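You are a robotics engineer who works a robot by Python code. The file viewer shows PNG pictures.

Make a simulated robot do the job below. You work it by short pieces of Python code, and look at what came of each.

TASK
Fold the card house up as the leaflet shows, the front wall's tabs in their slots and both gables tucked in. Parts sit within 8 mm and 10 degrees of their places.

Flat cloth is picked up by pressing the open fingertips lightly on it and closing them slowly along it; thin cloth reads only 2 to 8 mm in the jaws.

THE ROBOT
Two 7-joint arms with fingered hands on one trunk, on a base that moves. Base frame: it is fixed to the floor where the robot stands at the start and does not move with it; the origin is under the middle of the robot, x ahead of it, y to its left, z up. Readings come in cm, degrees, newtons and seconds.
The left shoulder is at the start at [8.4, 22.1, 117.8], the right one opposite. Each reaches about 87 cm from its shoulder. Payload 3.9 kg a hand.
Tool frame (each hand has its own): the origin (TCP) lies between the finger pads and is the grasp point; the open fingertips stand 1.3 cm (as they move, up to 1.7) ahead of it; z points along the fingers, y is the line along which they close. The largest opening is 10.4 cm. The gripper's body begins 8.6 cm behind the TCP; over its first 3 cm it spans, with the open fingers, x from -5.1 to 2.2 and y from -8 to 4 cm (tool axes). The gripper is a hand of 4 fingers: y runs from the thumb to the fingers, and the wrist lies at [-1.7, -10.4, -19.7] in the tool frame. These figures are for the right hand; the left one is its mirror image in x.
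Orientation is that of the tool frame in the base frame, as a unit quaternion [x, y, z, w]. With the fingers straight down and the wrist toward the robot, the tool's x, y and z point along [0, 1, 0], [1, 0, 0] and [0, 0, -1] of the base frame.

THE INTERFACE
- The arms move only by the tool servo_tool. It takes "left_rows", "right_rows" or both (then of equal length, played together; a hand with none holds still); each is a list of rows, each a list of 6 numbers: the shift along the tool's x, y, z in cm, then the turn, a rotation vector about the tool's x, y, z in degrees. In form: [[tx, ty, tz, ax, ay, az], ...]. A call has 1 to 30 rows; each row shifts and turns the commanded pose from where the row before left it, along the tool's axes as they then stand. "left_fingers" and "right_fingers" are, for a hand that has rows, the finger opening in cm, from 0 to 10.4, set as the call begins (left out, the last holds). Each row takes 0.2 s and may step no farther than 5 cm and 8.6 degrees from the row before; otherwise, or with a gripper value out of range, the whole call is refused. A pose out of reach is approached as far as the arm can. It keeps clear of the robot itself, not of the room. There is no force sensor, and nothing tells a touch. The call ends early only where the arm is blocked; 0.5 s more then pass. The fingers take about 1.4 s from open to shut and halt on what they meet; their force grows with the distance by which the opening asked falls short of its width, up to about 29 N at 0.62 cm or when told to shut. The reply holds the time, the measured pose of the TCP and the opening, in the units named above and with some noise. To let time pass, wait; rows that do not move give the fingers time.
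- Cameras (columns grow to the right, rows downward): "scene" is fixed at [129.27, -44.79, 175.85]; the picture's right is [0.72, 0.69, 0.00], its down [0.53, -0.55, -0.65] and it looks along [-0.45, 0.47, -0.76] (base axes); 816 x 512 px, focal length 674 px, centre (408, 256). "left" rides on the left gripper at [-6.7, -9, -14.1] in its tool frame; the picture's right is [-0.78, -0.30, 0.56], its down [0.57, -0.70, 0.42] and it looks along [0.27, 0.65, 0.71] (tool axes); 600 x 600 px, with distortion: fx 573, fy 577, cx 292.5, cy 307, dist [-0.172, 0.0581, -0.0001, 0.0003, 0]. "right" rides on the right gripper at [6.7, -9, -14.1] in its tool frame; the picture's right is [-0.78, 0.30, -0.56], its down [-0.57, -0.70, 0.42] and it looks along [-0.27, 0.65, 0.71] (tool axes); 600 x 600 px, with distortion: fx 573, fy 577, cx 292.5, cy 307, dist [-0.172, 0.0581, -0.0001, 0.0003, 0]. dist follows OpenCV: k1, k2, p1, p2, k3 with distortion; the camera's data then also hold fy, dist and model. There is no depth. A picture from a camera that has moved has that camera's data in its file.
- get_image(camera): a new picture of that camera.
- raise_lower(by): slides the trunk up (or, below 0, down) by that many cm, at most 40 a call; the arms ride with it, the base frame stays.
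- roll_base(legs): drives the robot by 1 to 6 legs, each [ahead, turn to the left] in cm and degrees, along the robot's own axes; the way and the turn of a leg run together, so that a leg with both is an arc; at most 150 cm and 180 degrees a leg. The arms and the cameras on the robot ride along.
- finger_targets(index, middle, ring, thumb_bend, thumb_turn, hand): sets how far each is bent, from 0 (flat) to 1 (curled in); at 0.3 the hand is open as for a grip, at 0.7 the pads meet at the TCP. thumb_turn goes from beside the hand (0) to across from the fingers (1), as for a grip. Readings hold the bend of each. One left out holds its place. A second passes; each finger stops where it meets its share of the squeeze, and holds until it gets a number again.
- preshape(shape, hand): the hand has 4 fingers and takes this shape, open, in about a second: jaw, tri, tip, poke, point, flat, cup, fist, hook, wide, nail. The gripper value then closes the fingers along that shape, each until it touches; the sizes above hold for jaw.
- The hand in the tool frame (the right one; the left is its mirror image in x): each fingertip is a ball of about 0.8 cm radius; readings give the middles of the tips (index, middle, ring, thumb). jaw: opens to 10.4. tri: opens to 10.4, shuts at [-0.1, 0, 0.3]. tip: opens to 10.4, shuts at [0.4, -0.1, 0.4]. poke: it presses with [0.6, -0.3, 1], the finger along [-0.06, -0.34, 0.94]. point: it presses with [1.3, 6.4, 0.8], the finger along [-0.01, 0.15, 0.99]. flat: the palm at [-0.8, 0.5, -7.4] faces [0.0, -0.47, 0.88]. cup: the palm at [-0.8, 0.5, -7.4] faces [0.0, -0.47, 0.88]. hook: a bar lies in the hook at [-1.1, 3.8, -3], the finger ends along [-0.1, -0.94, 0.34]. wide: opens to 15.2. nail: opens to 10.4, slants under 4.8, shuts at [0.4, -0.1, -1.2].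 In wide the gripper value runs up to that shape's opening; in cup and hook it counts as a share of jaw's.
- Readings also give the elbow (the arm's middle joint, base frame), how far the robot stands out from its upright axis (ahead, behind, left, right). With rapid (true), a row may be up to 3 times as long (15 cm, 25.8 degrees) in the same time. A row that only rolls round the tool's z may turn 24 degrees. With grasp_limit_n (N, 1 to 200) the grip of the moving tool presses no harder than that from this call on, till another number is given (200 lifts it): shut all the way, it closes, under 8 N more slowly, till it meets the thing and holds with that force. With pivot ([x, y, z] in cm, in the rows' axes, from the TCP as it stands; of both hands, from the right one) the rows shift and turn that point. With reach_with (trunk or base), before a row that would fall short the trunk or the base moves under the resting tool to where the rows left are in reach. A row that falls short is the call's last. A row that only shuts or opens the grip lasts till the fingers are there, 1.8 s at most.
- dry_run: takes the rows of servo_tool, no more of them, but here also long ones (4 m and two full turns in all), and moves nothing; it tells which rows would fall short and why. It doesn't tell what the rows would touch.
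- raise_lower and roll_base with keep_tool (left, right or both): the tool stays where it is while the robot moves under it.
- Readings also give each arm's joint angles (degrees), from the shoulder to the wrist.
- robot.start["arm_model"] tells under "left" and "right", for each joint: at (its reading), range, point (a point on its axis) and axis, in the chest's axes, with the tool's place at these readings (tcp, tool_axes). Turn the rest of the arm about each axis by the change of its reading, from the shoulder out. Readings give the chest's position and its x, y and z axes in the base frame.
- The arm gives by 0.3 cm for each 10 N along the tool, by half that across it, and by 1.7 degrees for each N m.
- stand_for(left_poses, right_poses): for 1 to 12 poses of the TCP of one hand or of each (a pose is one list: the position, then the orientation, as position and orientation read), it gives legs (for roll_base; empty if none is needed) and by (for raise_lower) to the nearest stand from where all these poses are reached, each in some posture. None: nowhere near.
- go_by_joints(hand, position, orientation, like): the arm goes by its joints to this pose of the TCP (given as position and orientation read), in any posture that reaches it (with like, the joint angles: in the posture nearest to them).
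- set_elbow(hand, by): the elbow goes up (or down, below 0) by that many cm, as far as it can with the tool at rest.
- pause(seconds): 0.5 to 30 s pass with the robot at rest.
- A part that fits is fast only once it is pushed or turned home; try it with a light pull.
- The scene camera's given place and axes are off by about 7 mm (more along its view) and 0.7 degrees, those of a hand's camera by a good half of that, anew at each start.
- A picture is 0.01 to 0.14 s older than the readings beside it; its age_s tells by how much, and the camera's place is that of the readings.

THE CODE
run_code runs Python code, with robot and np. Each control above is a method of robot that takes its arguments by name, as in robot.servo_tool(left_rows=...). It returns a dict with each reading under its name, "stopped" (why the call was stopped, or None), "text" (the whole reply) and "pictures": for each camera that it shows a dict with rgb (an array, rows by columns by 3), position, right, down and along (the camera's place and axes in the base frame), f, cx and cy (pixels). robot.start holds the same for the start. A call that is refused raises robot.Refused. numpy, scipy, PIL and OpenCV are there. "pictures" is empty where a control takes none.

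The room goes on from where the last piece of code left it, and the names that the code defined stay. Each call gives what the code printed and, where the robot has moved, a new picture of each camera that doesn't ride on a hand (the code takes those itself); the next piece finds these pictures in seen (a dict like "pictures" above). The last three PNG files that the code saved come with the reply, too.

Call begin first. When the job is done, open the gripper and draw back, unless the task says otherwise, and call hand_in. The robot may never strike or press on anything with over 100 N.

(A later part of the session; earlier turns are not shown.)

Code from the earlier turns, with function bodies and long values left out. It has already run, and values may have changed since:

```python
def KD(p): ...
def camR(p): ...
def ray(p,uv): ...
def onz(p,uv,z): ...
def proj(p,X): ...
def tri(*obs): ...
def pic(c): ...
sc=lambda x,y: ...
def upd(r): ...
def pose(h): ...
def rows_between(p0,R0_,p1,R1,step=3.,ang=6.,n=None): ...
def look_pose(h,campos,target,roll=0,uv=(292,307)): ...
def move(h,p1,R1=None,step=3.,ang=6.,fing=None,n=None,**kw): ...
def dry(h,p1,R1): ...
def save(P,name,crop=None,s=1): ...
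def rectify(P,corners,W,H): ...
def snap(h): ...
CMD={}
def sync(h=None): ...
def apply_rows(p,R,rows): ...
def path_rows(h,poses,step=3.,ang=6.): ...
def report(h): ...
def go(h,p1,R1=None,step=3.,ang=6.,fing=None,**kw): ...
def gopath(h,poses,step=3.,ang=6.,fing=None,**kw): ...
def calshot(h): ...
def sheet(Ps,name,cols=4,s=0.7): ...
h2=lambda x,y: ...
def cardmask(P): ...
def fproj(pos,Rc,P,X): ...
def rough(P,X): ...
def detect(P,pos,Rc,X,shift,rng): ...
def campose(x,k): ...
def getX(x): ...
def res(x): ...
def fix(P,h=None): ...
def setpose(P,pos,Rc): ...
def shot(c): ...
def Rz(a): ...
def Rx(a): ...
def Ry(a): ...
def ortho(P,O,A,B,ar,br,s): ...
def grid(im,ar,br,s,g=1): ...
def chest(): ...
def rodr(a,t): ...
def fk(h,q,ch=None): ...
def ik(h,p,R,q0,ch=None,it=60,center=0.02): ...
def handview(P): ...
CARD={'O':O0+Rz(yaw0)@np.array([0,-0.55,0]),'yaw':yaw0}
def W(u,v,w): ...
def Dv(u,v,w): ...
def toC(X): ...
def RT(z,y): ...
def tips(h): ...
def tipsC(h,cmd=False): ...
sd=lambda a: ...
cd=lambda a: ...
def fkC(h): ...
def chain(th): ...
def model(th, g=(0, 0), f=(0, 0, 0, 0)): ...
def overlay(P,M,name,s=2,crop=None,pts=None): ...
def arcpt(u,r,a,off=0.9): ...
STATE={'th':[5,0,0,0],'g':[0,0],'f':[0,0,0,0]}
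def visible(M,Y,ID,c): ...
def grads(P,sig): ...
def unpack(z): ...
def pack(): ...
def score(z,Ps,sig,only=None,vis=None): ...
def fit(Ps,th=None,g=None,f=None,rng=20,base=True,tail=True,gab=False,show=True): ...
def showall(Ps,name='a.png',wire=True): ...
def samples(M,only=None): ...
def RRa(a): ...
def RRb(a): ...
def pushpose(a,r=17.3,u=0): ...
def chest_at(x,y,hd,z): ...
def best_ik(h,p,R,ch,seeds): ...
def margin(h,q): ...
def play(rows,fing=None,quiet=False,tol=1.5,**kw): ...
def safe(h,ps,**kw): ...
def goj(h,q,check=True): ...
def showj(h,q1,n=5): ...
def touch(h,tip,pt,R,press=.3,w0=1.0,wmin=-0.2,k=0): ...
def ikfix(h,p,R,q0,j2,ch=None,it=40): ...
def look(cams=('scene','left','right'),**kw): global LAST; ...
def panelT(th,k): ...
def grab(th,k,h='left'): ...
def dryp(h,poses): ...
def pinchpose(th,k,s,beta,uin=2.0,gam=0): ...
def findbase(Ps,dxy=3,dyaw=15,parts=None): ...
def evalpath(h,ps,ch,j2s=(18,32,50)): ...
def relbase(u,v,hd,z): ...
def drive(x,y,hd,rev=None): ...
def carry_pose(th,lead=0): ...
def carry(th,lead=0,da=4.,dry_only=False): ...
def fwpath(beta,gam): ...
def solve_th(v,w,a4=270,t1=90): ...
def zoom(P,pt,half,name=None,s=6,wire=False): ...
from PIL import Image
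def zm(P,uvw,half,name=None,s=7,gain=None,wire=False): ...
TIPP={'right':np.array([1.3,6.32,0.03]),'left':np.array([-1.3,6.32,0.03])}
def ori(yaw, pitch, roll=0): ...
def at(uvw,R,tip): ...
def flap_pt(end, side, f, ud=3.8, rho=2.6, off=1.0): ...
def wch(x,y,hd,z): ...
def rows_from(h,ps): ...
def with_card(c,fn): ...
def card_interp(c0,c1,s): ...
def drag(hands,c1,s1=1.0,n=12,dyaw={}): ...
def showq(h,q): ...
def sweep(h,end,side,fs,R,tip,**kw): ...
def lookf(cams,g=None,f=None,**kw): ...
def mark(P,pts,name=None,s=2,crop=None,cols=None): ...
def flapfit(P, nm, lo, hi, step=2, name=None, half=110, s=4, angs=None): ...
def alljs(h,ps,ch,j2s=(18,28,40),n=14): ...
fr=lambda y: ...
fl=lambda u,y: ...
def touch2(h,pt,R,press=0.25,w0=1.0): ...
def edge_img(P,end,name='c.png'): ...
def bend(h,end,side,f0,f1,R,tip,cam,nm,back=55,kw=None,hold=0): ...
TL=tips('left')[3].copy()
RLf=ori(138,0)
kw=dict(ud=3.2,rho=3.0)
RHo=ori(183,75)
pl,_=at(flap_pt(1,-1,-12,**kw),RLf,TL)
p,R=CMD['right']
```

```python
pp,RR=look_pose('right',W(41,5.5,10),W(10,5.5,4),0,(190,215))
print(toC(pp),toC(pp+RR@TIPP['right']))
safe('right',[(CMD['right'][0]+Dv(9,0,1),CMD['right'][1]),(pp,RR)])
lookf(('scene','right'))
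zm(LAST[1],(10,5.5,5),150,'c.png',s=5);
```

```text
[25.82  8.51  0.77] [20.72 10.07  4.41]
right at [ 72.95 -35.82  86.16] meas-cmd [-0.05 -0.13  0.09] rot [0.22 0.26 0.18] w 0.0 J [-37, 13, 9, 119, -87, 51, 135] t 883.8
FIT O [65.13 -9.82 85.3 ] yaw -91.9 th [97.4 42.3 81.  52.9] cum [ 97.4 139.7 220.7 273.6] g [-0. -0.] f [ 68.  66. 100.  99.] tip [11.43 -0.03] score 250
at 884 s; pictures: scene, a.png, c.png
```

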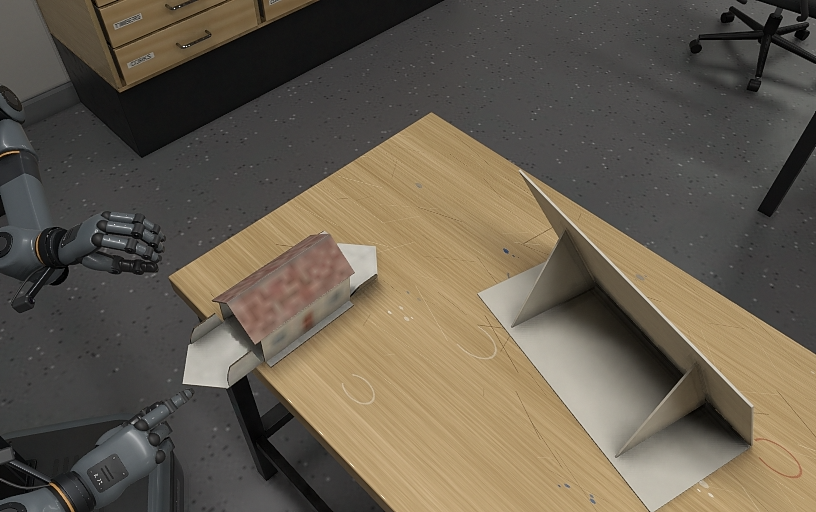

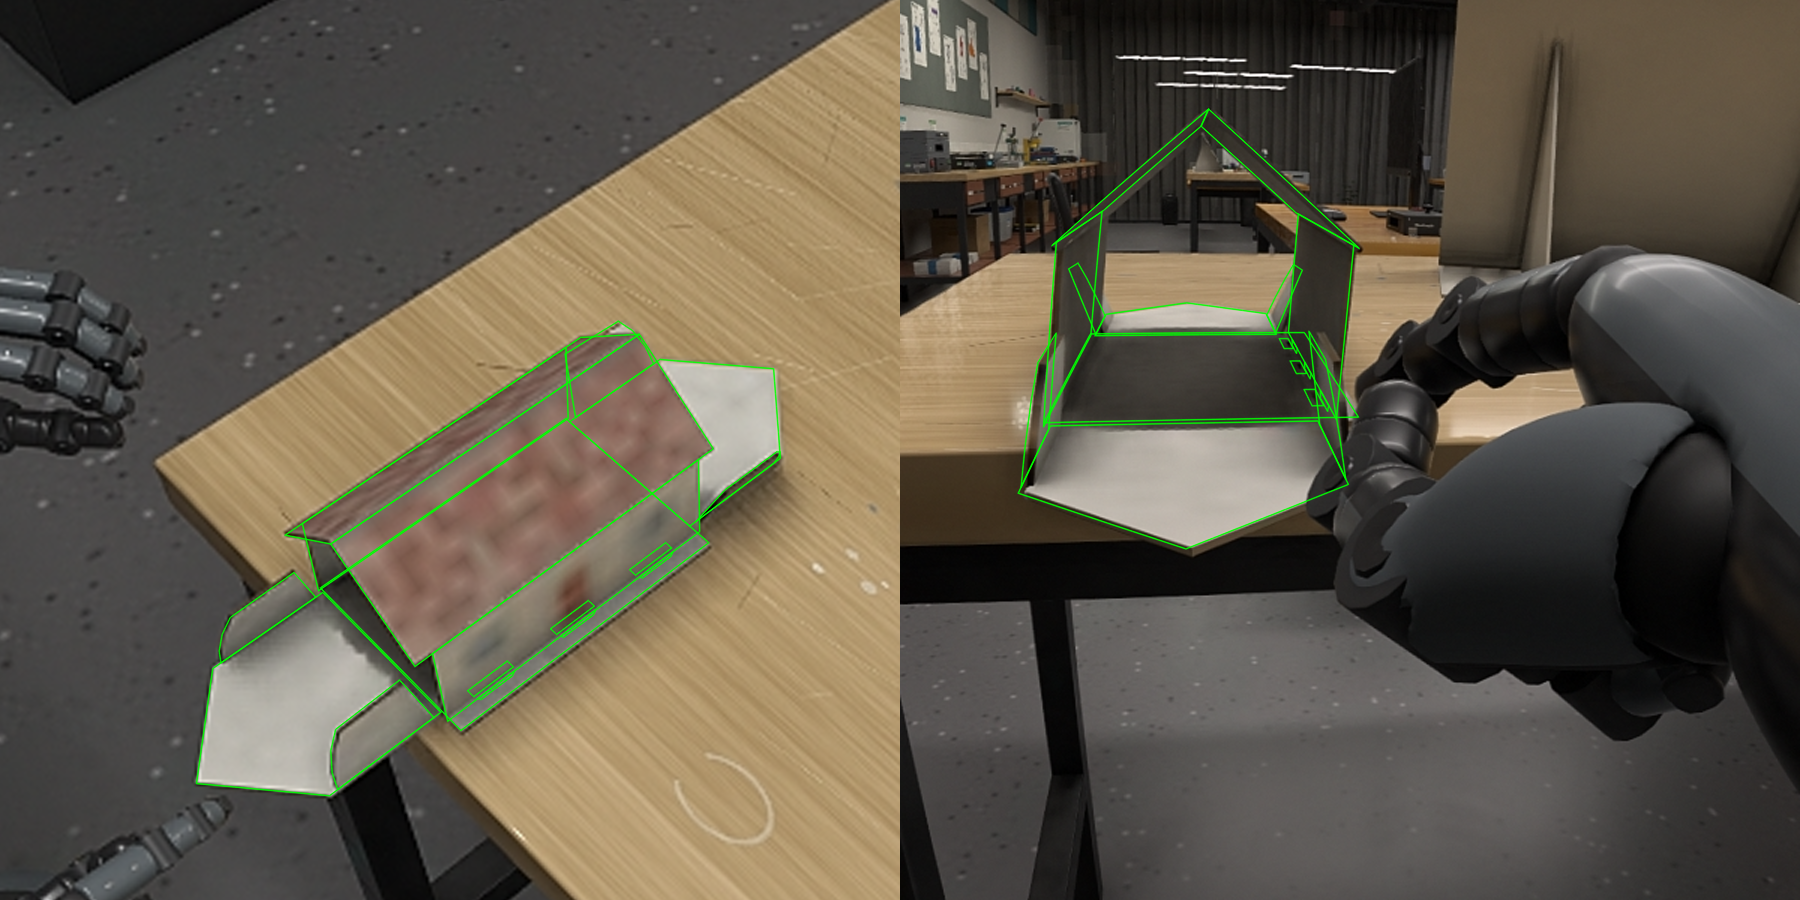

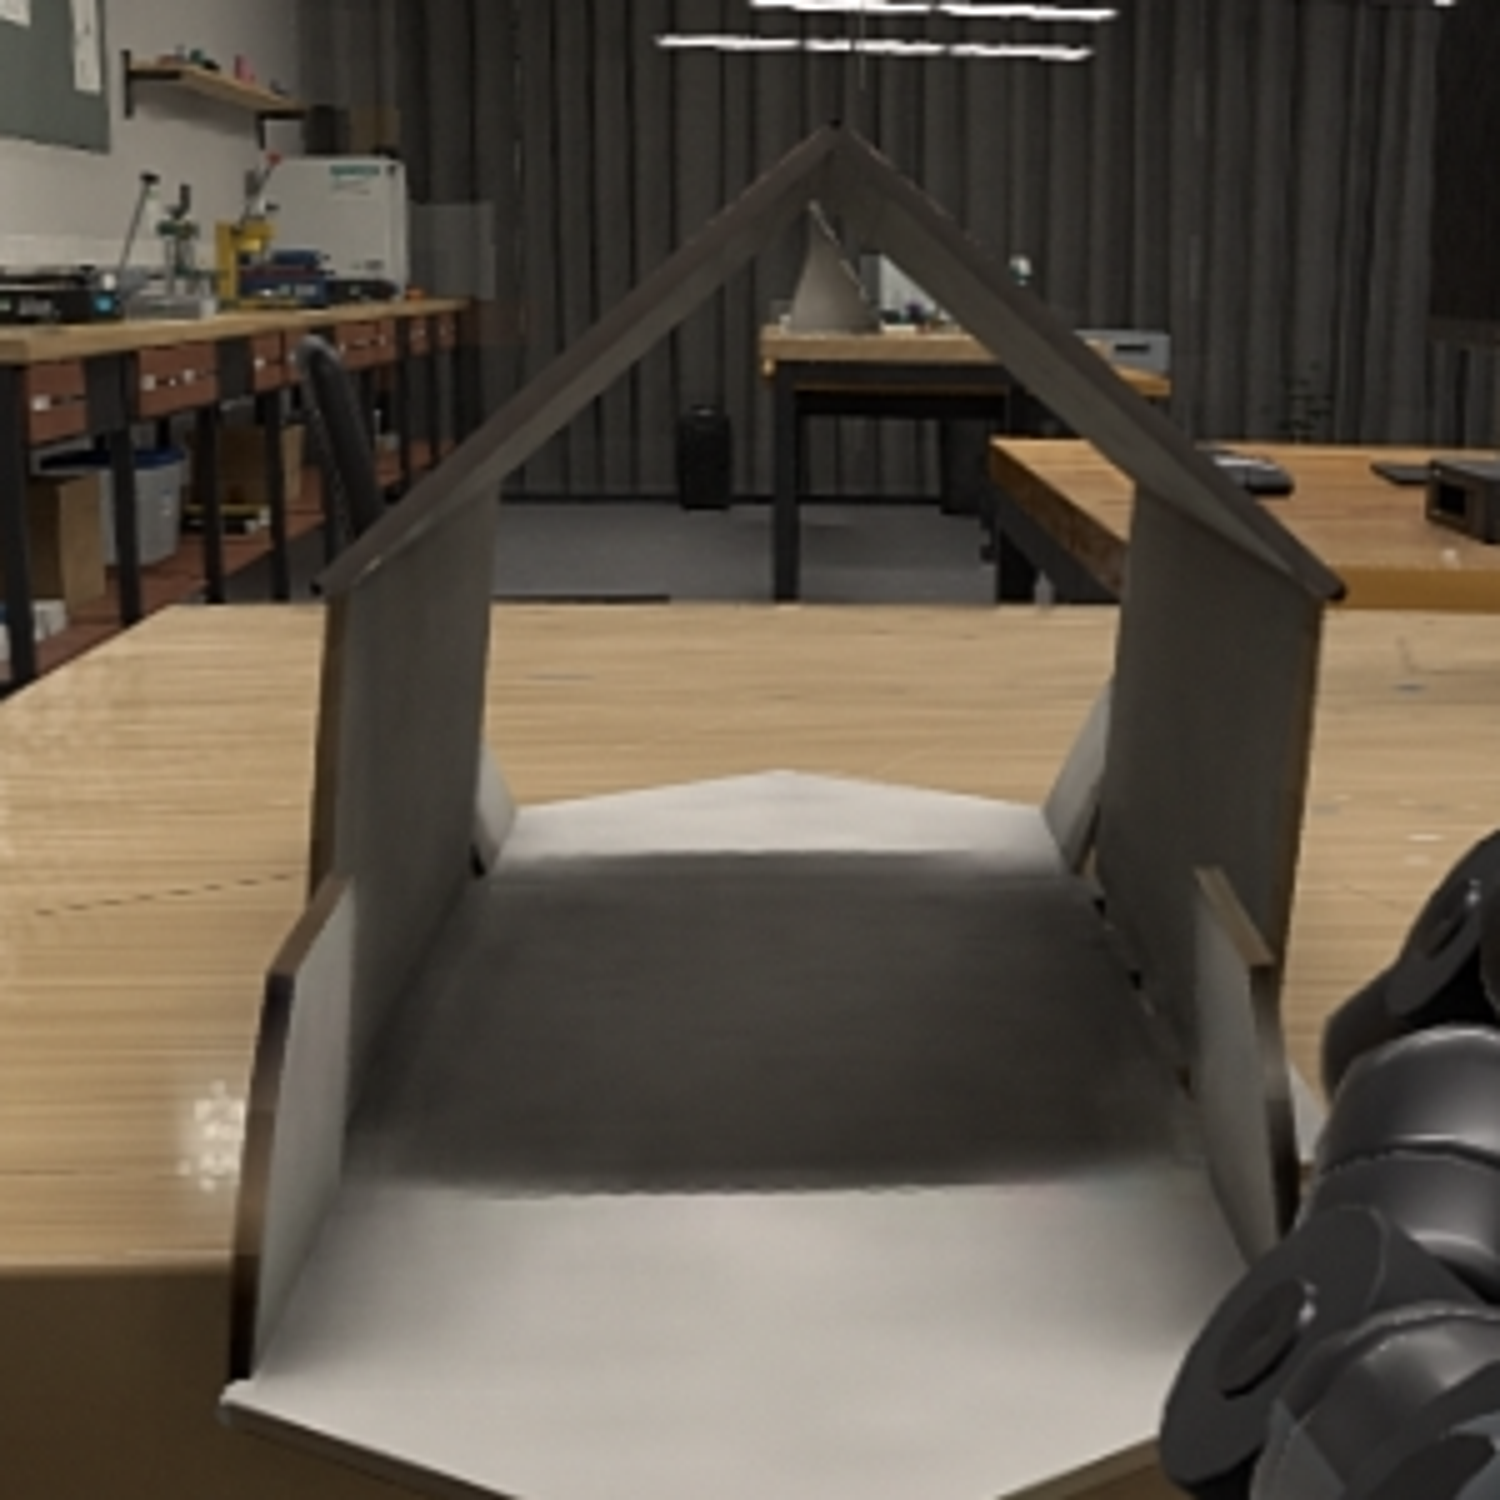

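```python
def ray(P,uv):
    a=onz(P,uv,P['position'][2]-10.0) if False else None
    # numeric inverse of proj on a plane
    return a
def onu(P,uv,u):
    x=np.array([5.0,4.0])
    for _ in range(12):
        f=lambda y: np.array(proj(P,W(u,y[0],y[1]))).ravel()
        r=f(x)-np.array(uv); J=np.column_stack([(f(x+[1e-3,0])-f(x))/1e-3,(f(x+[0,1e-3])-f(x))/1e-3]); x=x-np.linalg.solve(J,r)
    return x
def unz(P,uvw,half,s):
    q=np.array(proj(P,W(*uvw))).ravel(); x0,y0=int(round(q[0]-half)),int(round(q[1]-half))
    return lambda X,Y:(x0+(X+0.5)/s-0.5,y0+(Y+0.5)/s-0.5)
P=LAST[1]; U=unz(P,(10,5.5,5),150,5)
pts={'Fb top':((282,975),13.8),'Fb front':((343,876),9.9),'Fb hinge':((241,1380),14.95),'Ff top':((1262,963),13.8),'Ff front':((1208,868),9.9),'Ff low':((1290,1230),14.85),
 'bw top':((337,600),8.65),'bw low':((321,880),8.65),'fw top':((1315,603),8.65),'fw low':((1281,940),8.65),'ridge top':((835,122),9.7),'ridge in':((835,148),9.7),'shoulder':((224,1386),15.45),'eaveB':((320,588),9.7),'eaveF':((1340,592),9.7)}
for k,(xy,u) in pts.items(): print(k,onu(P,U(*xy),u).round(2))
```

```text
Fb top [1.04 3.53]
Fb front [1.1  3.68]
Fb hinge [ 0.56 -0.1 ]
Ff top [10.48  3.55]
Ff front [10.51  3.71]
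Ff low [10.67  1.14]
bw top [1.   6.47]
bw low [0.66 3.39]
fw top [11.84  6.5 ]
fw low [11.59  2.61]
ridge top [ 6.41 11.49]
ridge in [ 6.41 11.23]
shoulder [0.5  0.04]
eaveB [0.98 6.71]
eaveF [11.91  6.73]
at 884 s; pictures: none, as the robot has not moved
```

```python
CARD['O']=CARD['O']+Dv(0,0.15,0); STATE['th']=np.array([96.3,42.5,81.5,53.2]); STATE['f']=np.array([68,66,97.5,97.])
print(chain(STATE['th']))
ch=chest(); RS=ori(90,90)
print(alljs('left',[(W(0,6.2,8.6),RS)],ch,n=8)[:4])
p,R=CMD['left']
psl=[(p+Dv(-3,1,8),ori(125,45)),(W(1,2,22),ori(98,80)),(W(0,6.2,18),RS)]
print(dryp('left',psl+[(W(0,6.2,8.4),RS)]))
```

```text
(array([[ 0.  , -0.12],
       [ 0.77,  6.84],
       [ 6.19, 11.58],
       [11.68,  6.92],
       [11.26,  0.11]]), array([[ 0.11,  0.99],
       [ 0.75,  0.66],
       [ 0.76, -0.65],
       [-0.06, -1.  ]]))
[(41, [58, 40, -53, 103, 65, -64, 10], [58, 40, -53, 103, 65, -64, 10]), (39, [48, 28, -39, 101, 54, -76, 3], [48, 28, -39, 101, 54, -76, 3]), (31, [43, 18, -31, 100, 46, -84, -3], [43, 18, -31, 100, 46, -84, -3]), (15, [44, 18, -19, 83, -131, 83, 157], [44, 18, -19, 83, -131, 83, 157])]
left hand would fall short: row 5, 6, 7, 8, 9, 10, 11, 12, 13, 14 (row 5: joint 4 at its end (1 is at the shoulder); short by 0.8 cm and 2.0 degrees; another posture of the arm reaches the last pose; with reach_with the robot looks for a place from which the rows are in reach)
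left fingertips at the last pose, as now bent (base frame): [[73.2, -10.8, 93.2], [73.3, -8.9, 93.2], [73.3, -6.9, 93.6], [69.6, -9.9, 93.3]]
at 884 s; pictures: scene
```

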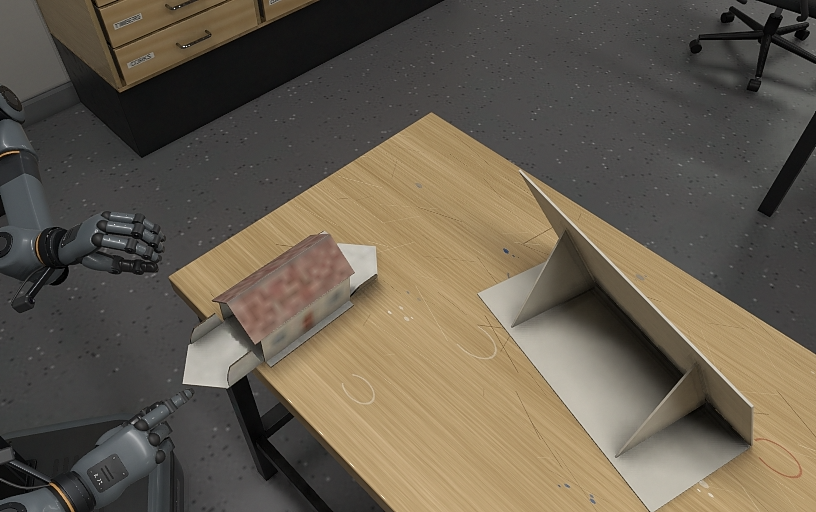

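```python
opts={'a':[(W(4,-8,14),ori(125,25)),(W(0,-2,19),ori(110,45)),(W(0,6.2,19),RS)],
      'b':[(W(2,-8,17),ori(120,25)),(W(-3,2,20),ori(100,50)),(W(0,6.2,19),RS)]}
for k,o in opts.items(): print(k,dryp('left',o+[(W(0,6.2,8.4),RS)])[:200].split('\n')[0])
print(toC(CMD['left'][0]))
```

```text
a every row is in reach
b every row is in reach
[12.69 -9.89 10.  ]
at 884 s; pictures: scene
```

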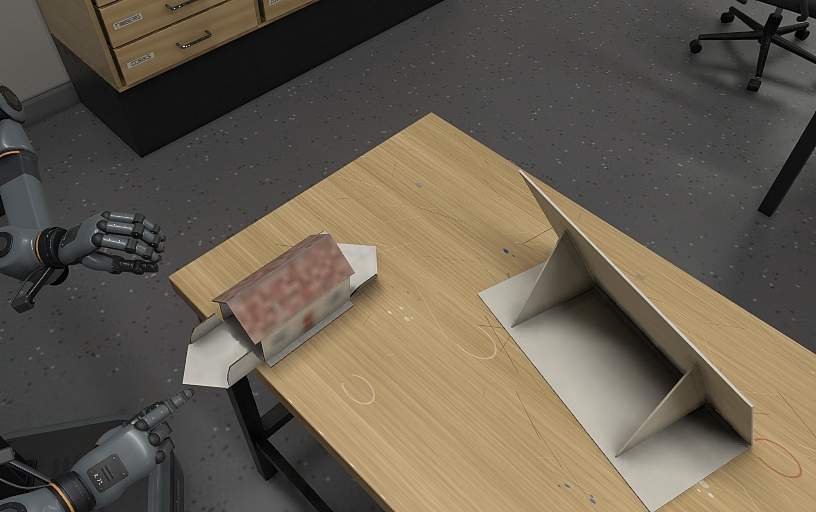

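```python
safe('left',opts['b'])
play({'left':[[0]*6]*7},{'left':8.7},quiet=True,grasp_limit_n=40)
print(tips('left'))
safe('left',[(W(0,6.2,10.2),RS)],step=1.5); print(tipsC('left'))
P=shot('right'); a=zm(P,(0,6,10),130,None,s=4,gain='auto'); PS=shot('scene'); b=zm(PS,(0,6,10),65,None,s=8)
Image.fromarray(np.hstack([a,b])).save('c.png')
```

```text
left at [ 71.65 -10.01 104.28] meas-cmd [ 0.17  0.02 -0.02] rot [ 0.41  0.24 -0.07] w 2.03 J [130, 44, -138, 91, -6, 26, 132] t 887.9
[[-1.2   5.11  0.42]
 [ 1.02  5.14  0.4 ]
 [ 3.36  5.08  0.12]
 [ 0.04 -5.24  0.35]]
left at [71.3  -9.97 95.46] meas-cmd [-0.18  0.06 -0.04] rot [ 0.41  0.07 -0.07] w 8.8 J [119, 42, -136, 92, -6, 16, 127] t 892.5
[[ 1.15 11.13  9.72]
 [-1.07 11.16  9.76]
 [-3.41 11.1  10.06]
 [-0.1   0.78  9.82]]
at 892 s; pictures: scene
```

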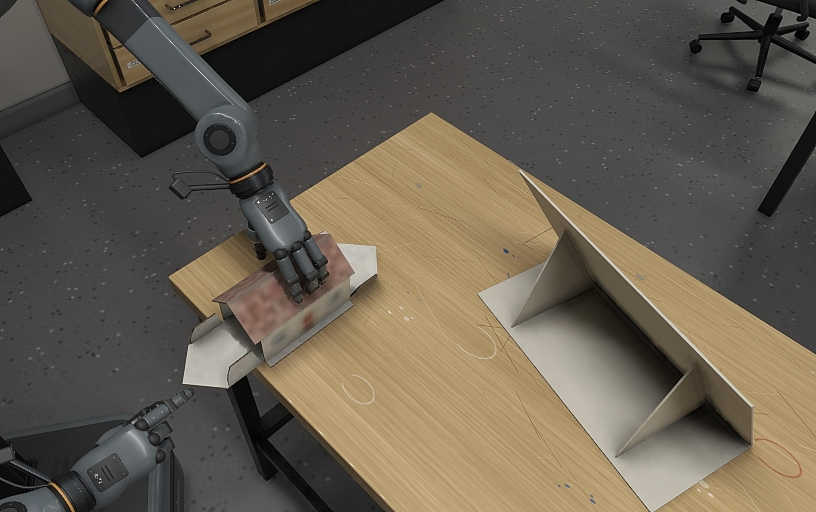

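View /workdir/runs/start0/c.png

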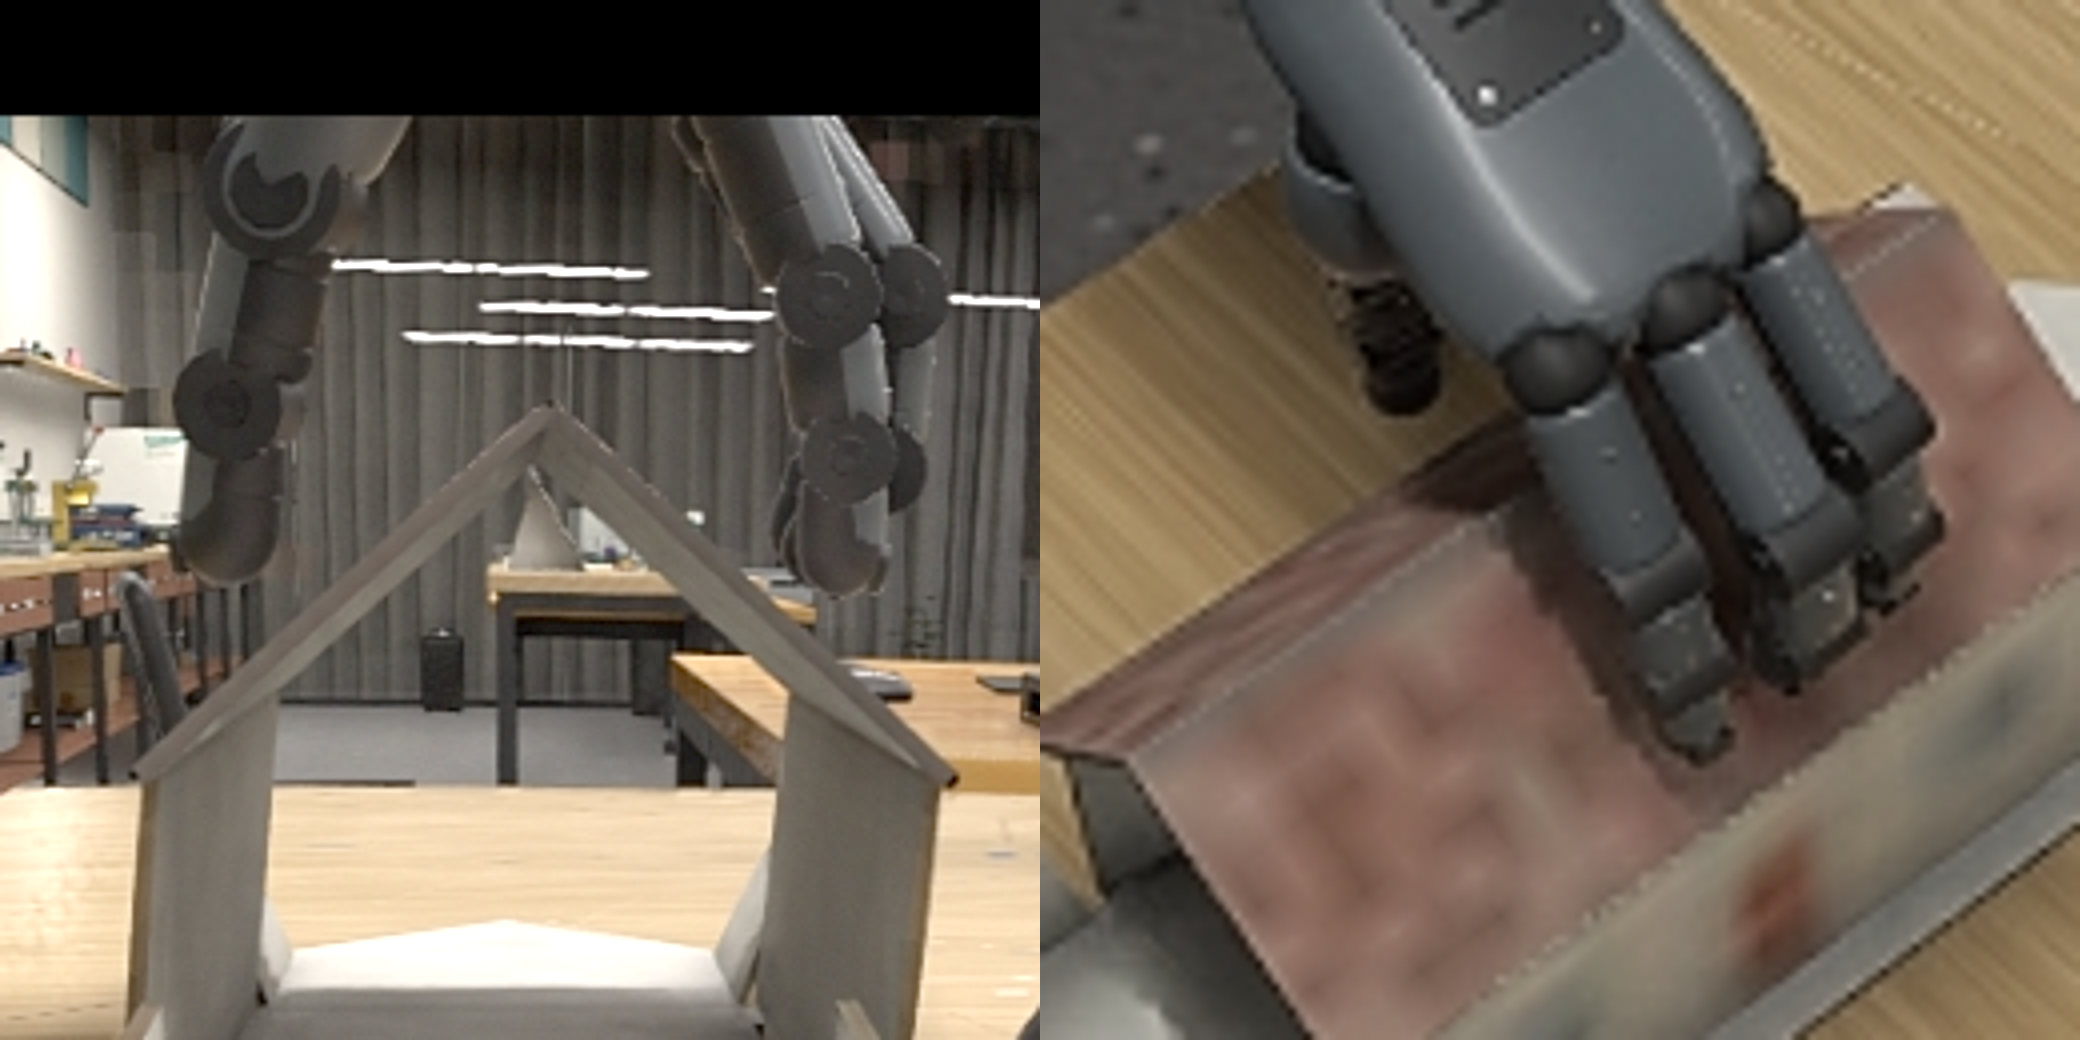

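```python
U=unz(P,(0,6,10),130,4)
print('thumb',onu(P,U(230,537),-0.1),'index',onu(P,U(838,552),1.15),'ridge',onu(P,U(548,402),9.7),'eB',onu(P,U(136,778),9.7),'eF',onu(P,U(953,783),9.7))
def endview(name='c.png',cam='right',c=(9,5.5,6),half=150,s=5):
    P=shot(cam); zm(P,c,half,name,s=s,gain='auto'); return P,unz(P,c,half,s)
for w in (9.4,9.0,8.8,8.6,8.45,8.3):
    go('left',W(0,6.45,w),RS,step=1.0,quiet=True)
    print(w,(toC(pose('left')[0])-[0,6.45,w]).round(2),tipsC('left')[[0,1,3]].round(2).tolist())
    if toC(pose('left')[0])[2]-w>0.25: break
P,U=endview()
```

```text
thumb [1.07 9.68] index [11.29  9.64] ridge [ 6.22 11.5 ] eB [0.81 6.68] eF [11.74  6.7 ]
9.4 [-0.07 -0.24 -0.13] [[1.13, 11.32, 8.83], [-1.09, 11.35, 8.87], [-0.12, 0.97, 8.93]]
9.0 [-0.17 -0.12  0.  ] [[1.03, 11.43, 8.56], [-1.19, 11.47, 8.6], [-0.22, 1.09, 8.66]]
8.8 [-0.07 -0.05 -0.08] [[1.14, 11.51, 8.28], [-1.08, 11.54, 8.32], [-0.03, 1.02, 8.4]]
8.6 [-0.12 -0.1  -0.1 ] [[1.08, 11.46, 8.06], [-1.14, 11.49, 8.1], [-0.2, 1.1, 8.3]]
8.45 [-0.2  -0.05  0.11] [[1.01, 11.5, 8.12], [-1.21, 11.54, 8.16], [-0.22, 1.1, 8.26]]
8.3 [-0.11 -0.13  0.11] [[1.09, 11.43, 7.97], [-1.2, 11.56, 7.99], [-0.15, 0.98, 8.21]]
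at 896 s; pictures: scene, c.png
```

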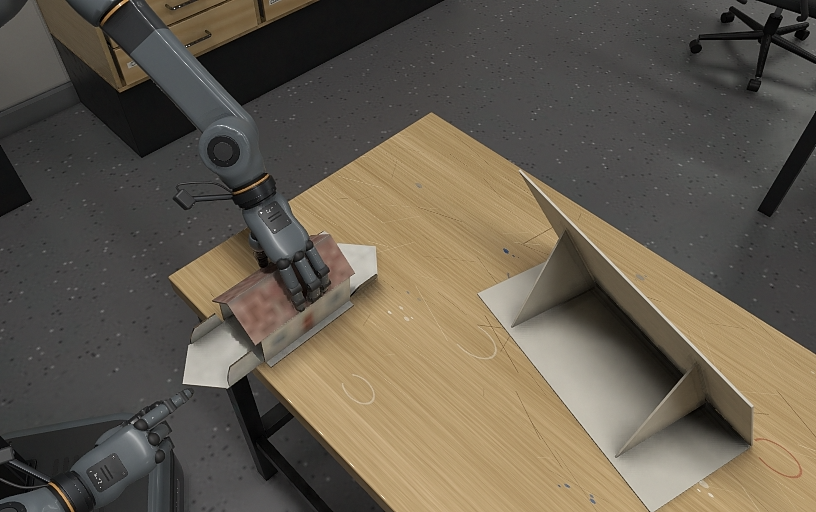

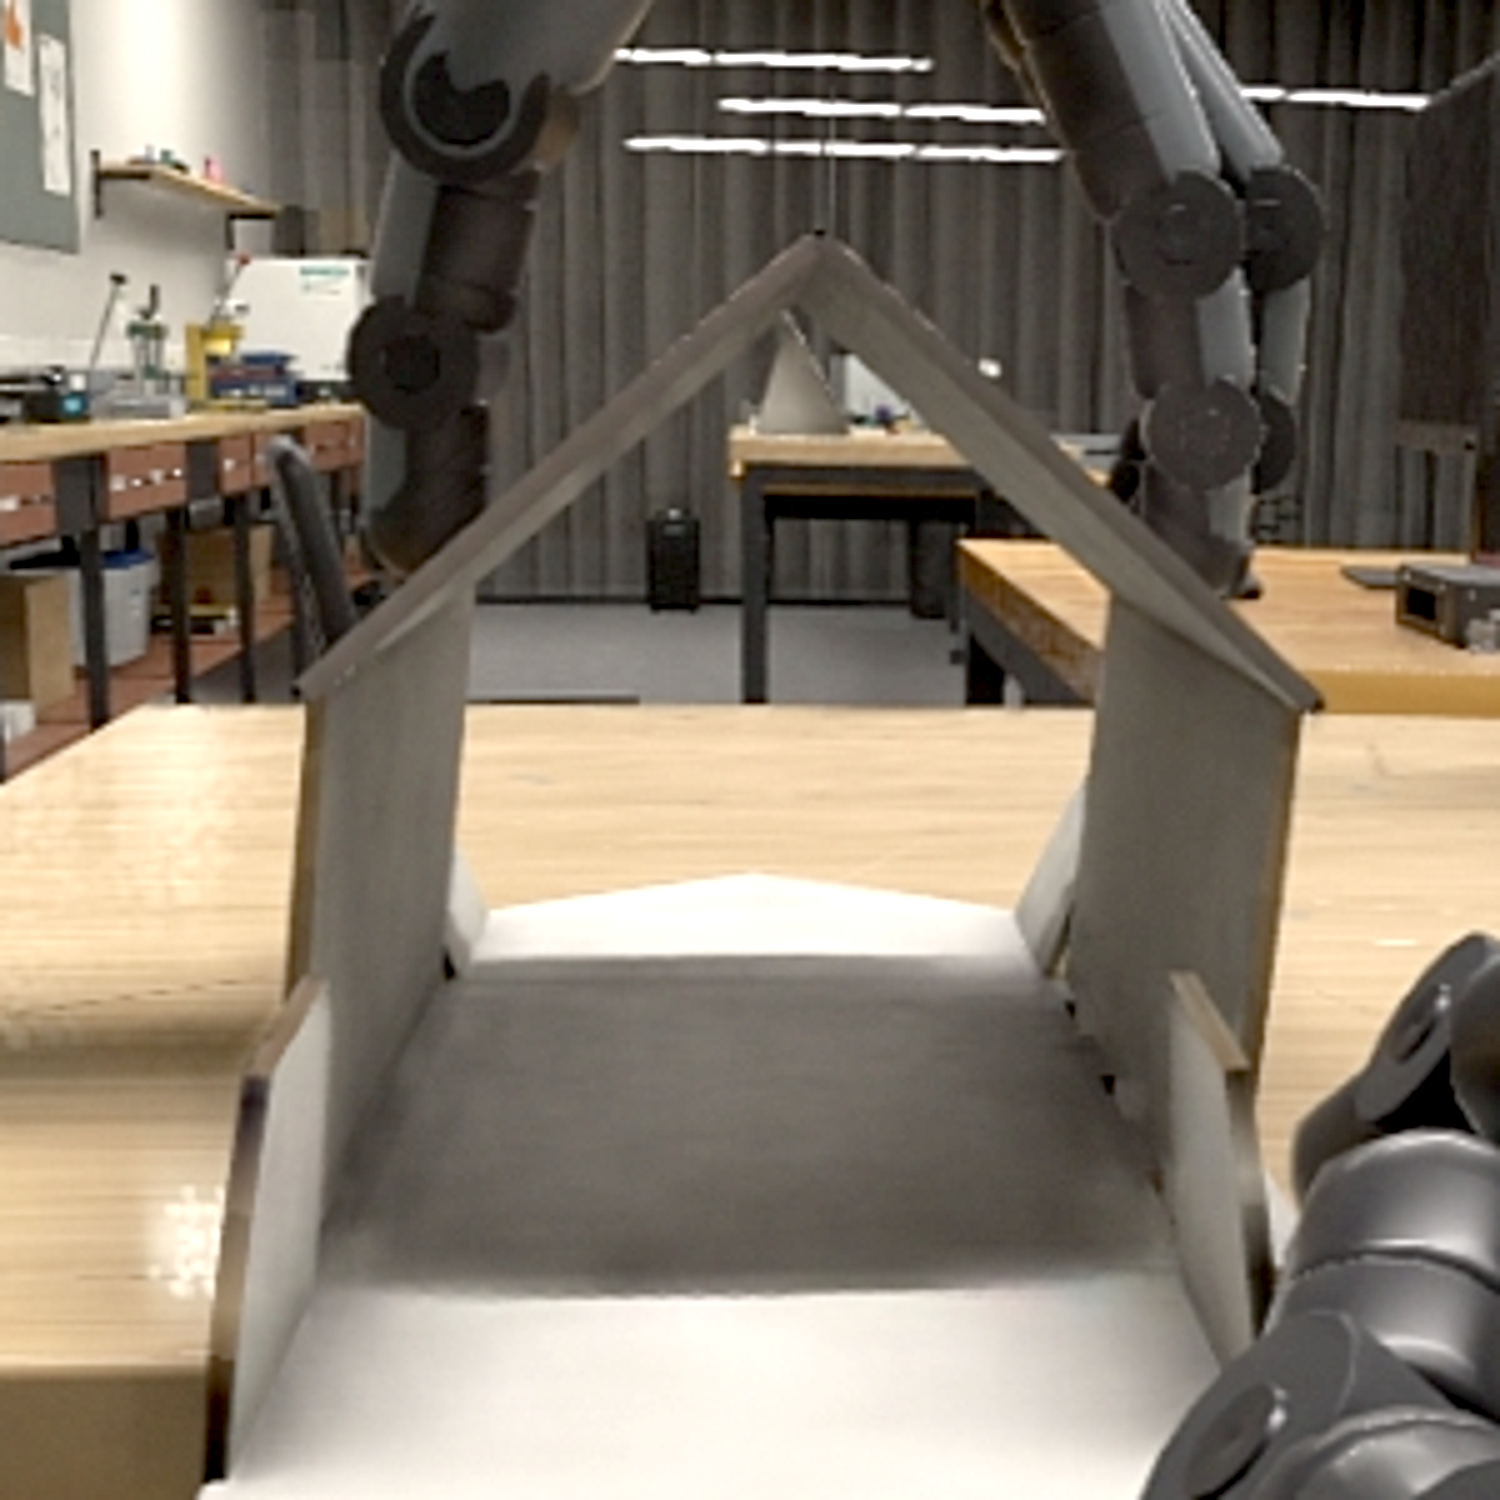

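```python
go('left',W(0,6.45,8.05),RS,quiet=True)
go('left',W(0,5.8,8.05),RS,step=0.2,quiet=True)
print((toC(pose('left')[0])-[0,5.8,8.05]).round(2),tipsC('left')[[0,1,3]].round(2).tolist())
P,U=endview(); 
def bp(P,U,pts):
    for k,(xy,u) in pts.items(): print(k,onu(P,U(*xy),u).round(2),end='; ')
    print()
```

```text
[-0.13  0.06  0.2 ] [[1.08, 11.04, 7.8], [-1.26, 11.12, 7.89], [-0.18, 0.63, 7.99]]
at 898 s; pictures: scene, c.png
```

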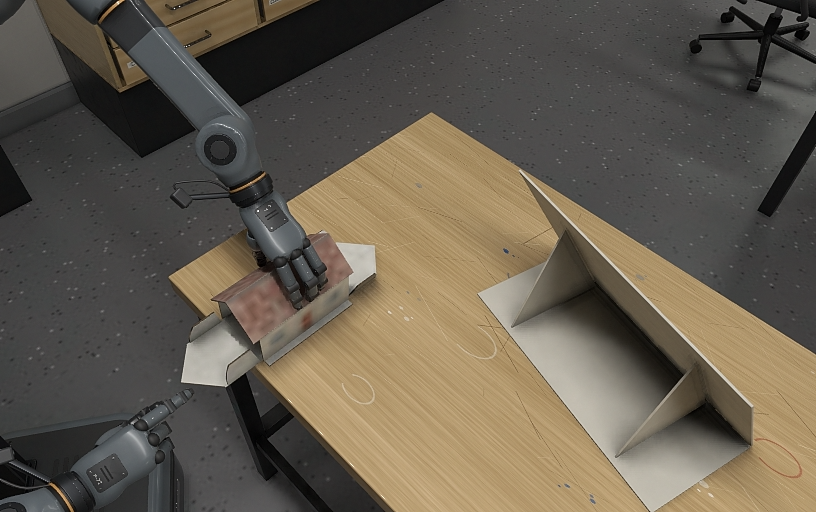

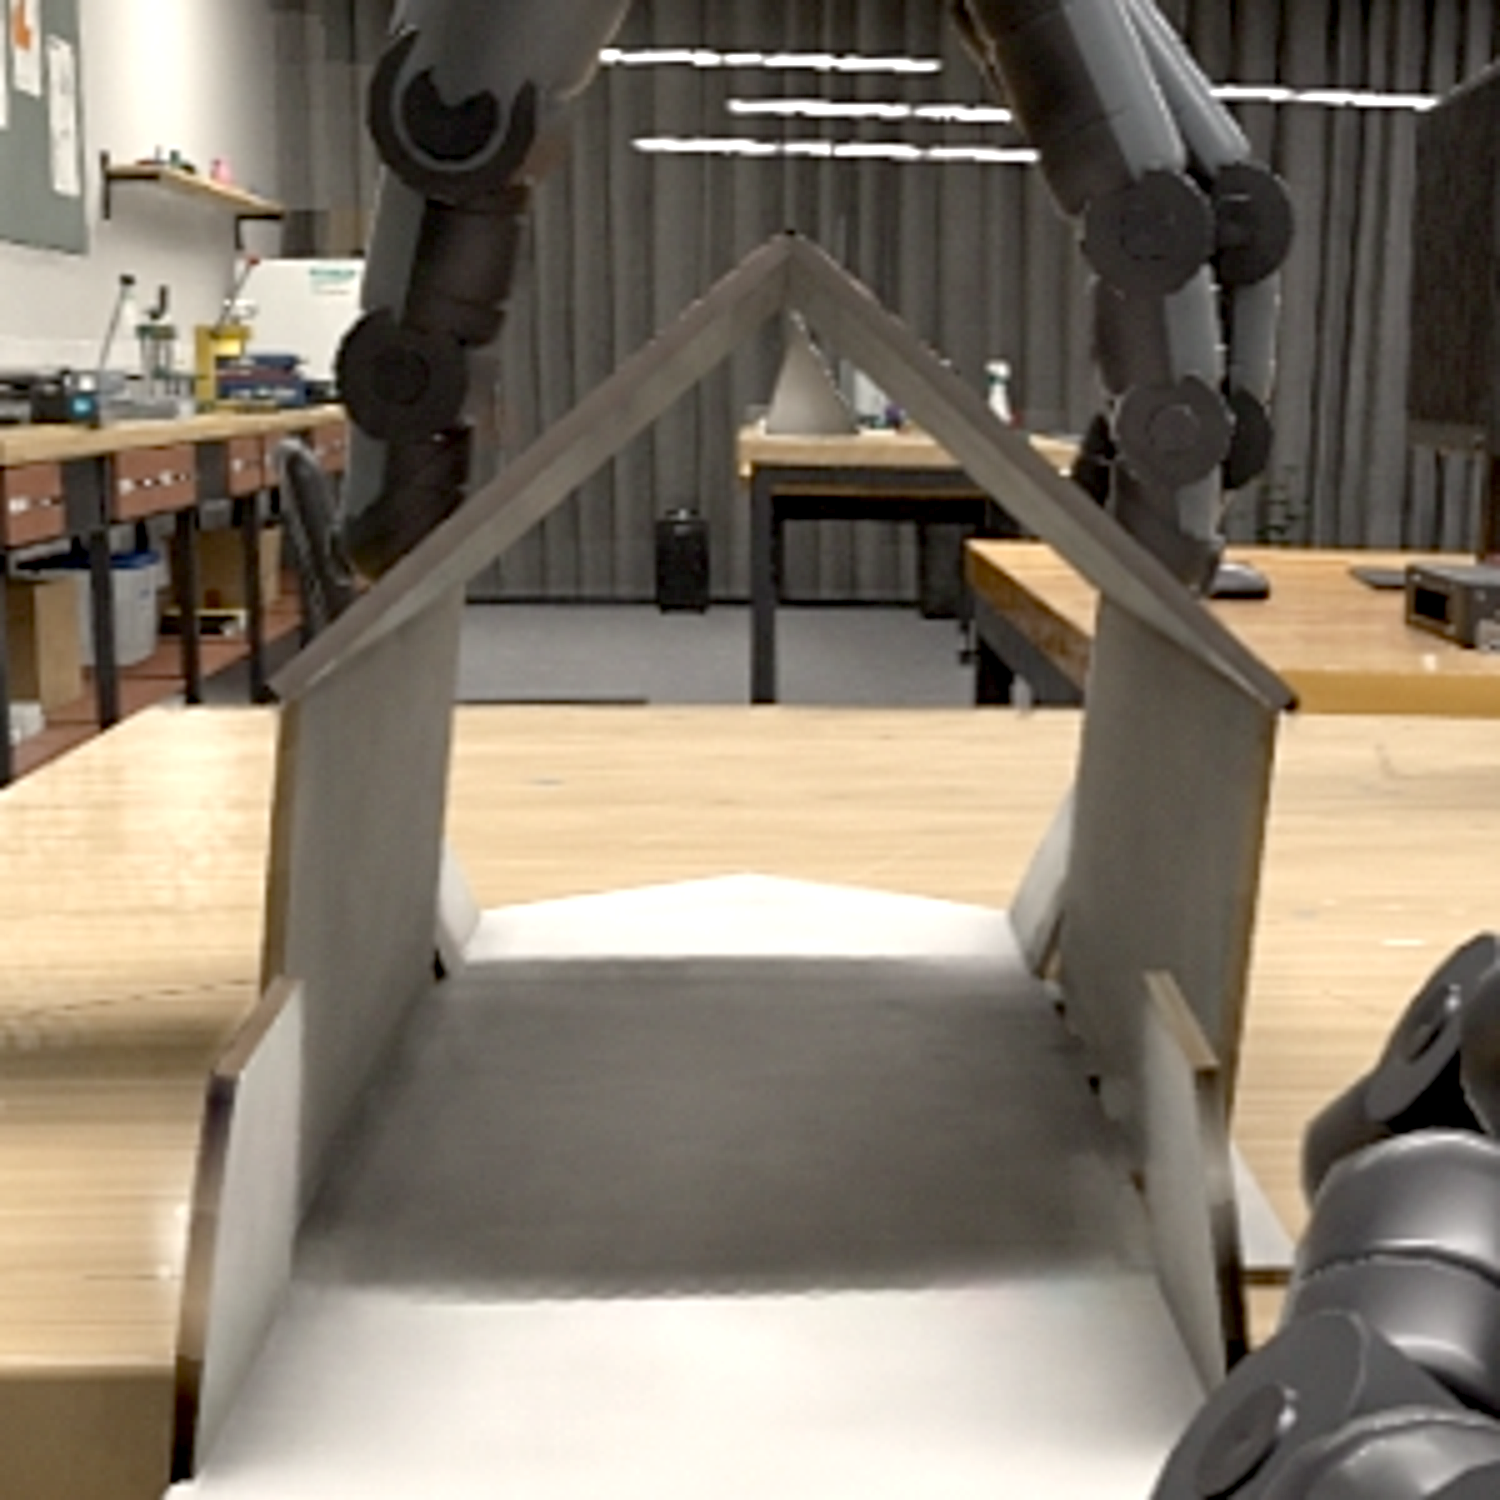

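```python
go('left',W(0,5.8,7.55),RS,step=0.15,quiet=True)
print((toC(pose('left')[0])-[0,5.8,7.55]).round(2),tipsC('left')[[0,1,3]].round(2).tolist())
P1=shot('right')
go('left',W(0,5.0,7.55),RS,step=0.15,quiet=True)
print((toC(pose('left')[0])-[0,5.0,7.55]).round(2),tipsC('left')[[0,1,3]].round(2).tolist())
P2=shot('right')
a=zm(P1,(9,5.5,5),150,None,s=3,gain='auto'); b=zm(P2,(9,5.5,5),150,None,s=3,gain='auto')
Image.fromarray(np.hstack([a,b])).save('c.png')
```

```text
[-0.11  0.23  0.66] [[1.13, 11.11, 7.8], [-1.18, 11.27, 7.9], [-0.12, 0.74, 7.93]]
[-0.18  0.31  0.75] [[1.12, 10.64, 7.98], [-1.31, 10.74, 7.97], [-0.17, 0.11, 7.91]]
at 901 s; pictures: scene, c.png
```

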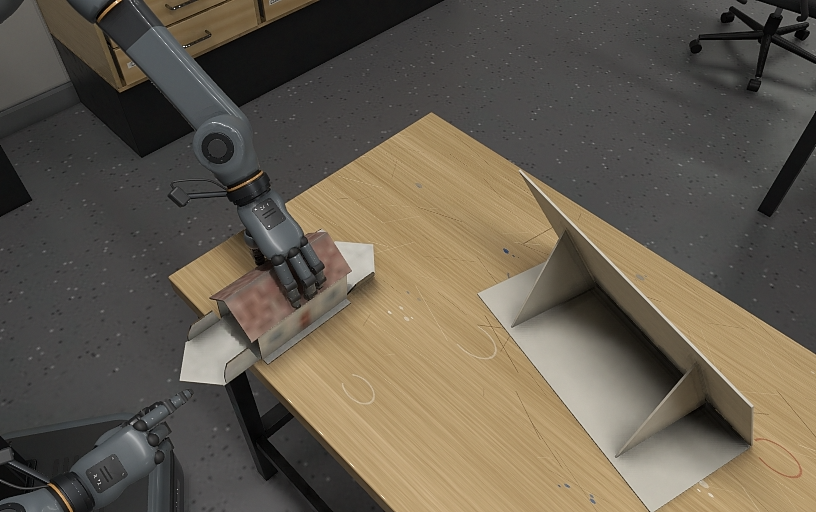

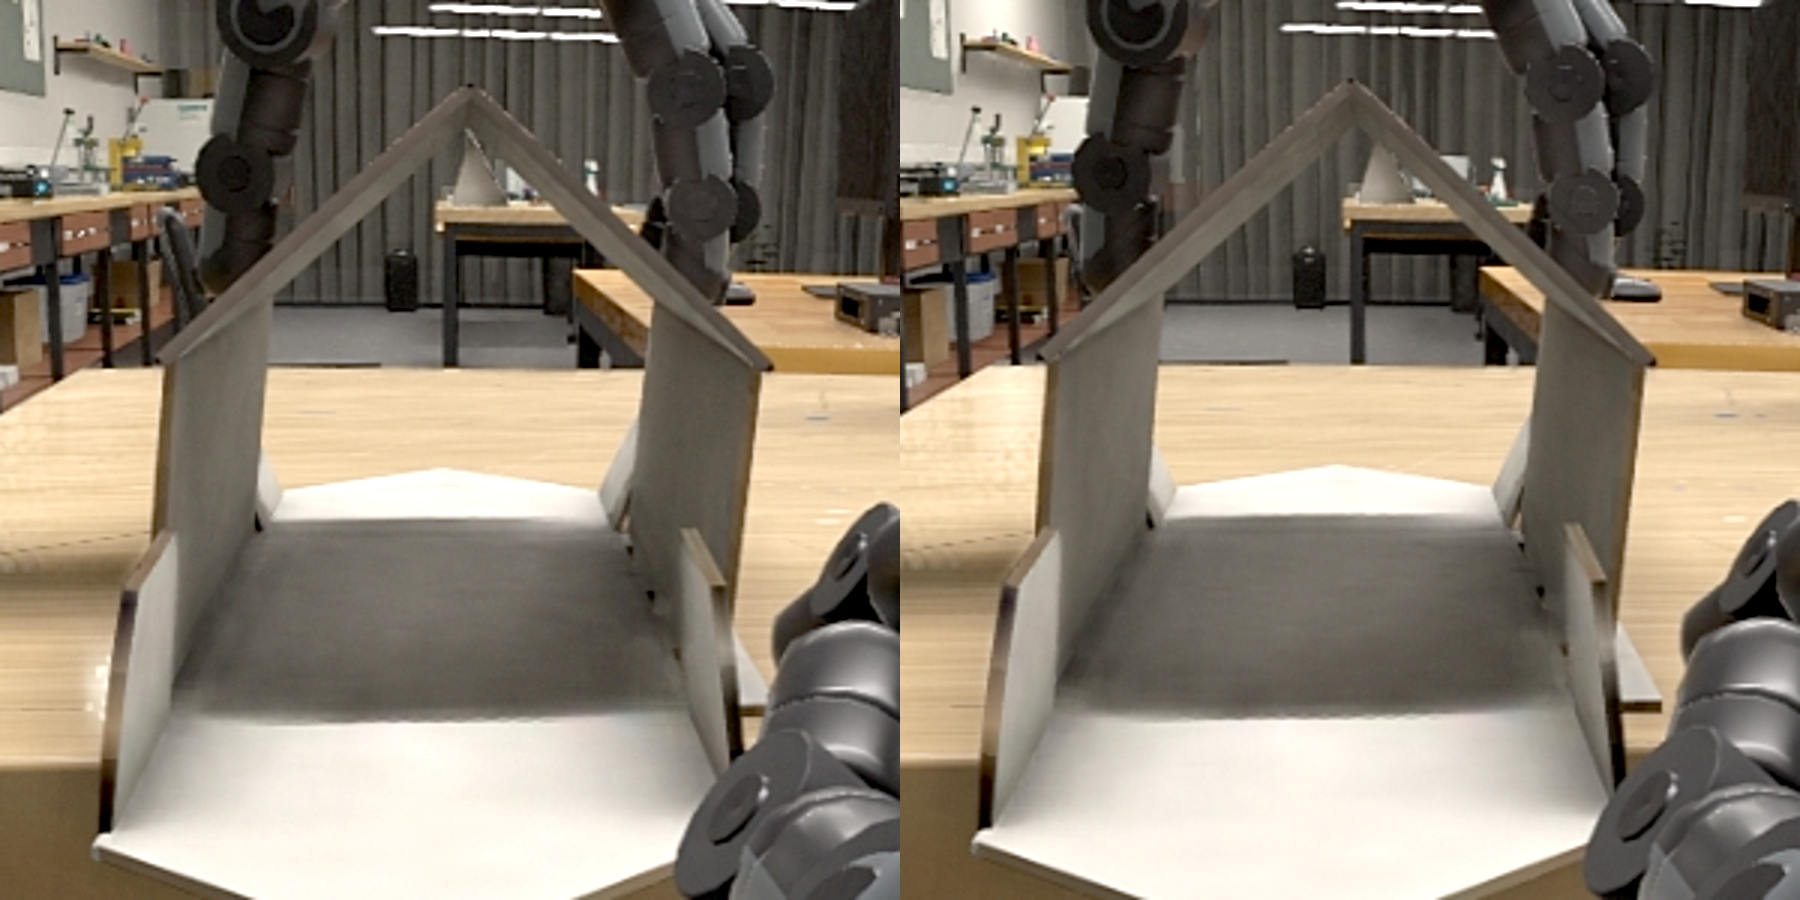

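```python
go('left',W(0,5.25,7.8),RS,step=0.15,quiet=True)
LS=CMD['left'][0].copy()
STATE['f']=np.array([68,66,97.5,97.])
CARD['O']=CARD['O']+Dv(0,-0.8,0)
look(('scene','right'))
RHo=ori(180,75); ph,_=at((9.6,3.9,0.5),RHo,TIPP['right'])
safe('right',[(ph+Dv(10,2,6),ori(180,55)),(ph+Dv(4,0,5),RHo),(ph+Dv(0.8,0,2),RHo)])
touch2('right',(9.5,3.9),RHo,0.5); report('right')
Pa=[shot('scene'),shot('right')]
go('left',LS+Dv(0,-1.0,0),RS,step=0.15,quiet=True); report('left'); report('right')
Pb=[shot('scene'),shot('right')]
a=zm(Pa[1],(9,2,3),200,None,s=2); b=zm(Pb[1],(9,2,3),200,None,s=2)
c=zm(Pa[0],(5,6,5),50,None,s=8); d=zm(Pb[0],(5,6,5),50,None,s=8)
Image.fromarray(np.vstack([np.hstack([a,b]),np.hstack([c,d])])).save('c.png')
```

```text
FIT O [64.43 -9.83 85.3 ] yaw -92.2 th [97.8 41.9 79.4 55. ] cum [ 97.8 139.8 219.2 274.2] g [-0. -0.] f [68. 66. 98. 97.] tip [11.53  0.11] score 245
right at [ 68.85 -26.75  86.31] meas-cmd [-0.16 -0.23  0.12] rot [0.06 0.01 0.31] w 0.0 J [-15, 14, -3, 131, -145, 67, 156] t 904.8
right ['0.70:0.82', '0.55:0.67', '0.40:0.62', '0.25:0.50', '0.10:0.54', '-0.05:0.50']
right at [ 68.97 -25.73  84.12] meas-cmd [-0.07 -0.11  0.48] rot [0.87 0.12 0.21] w 0.02 J [-15, 13, -5, 127, -145, 62, 154] t 909.7
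left at [69.92 -9.84 93.65] meas-cmd [0.39 0.12 0.55] rot [ 0.48 -0.66  0.26] w 8.97 J [116, 45, -135, 95, -7, 13, 125] t 911.5
right at [ 68.87 -25.68  83.92] meas-cmd [-0.17 -0.06  0.28] rot [0.87 0.09 0.44] w 0.02 J [-16, 13, -5, 127, -145, 62, 154] t 911.5
at 911 s; pictures: scene, a.png, c.png
```

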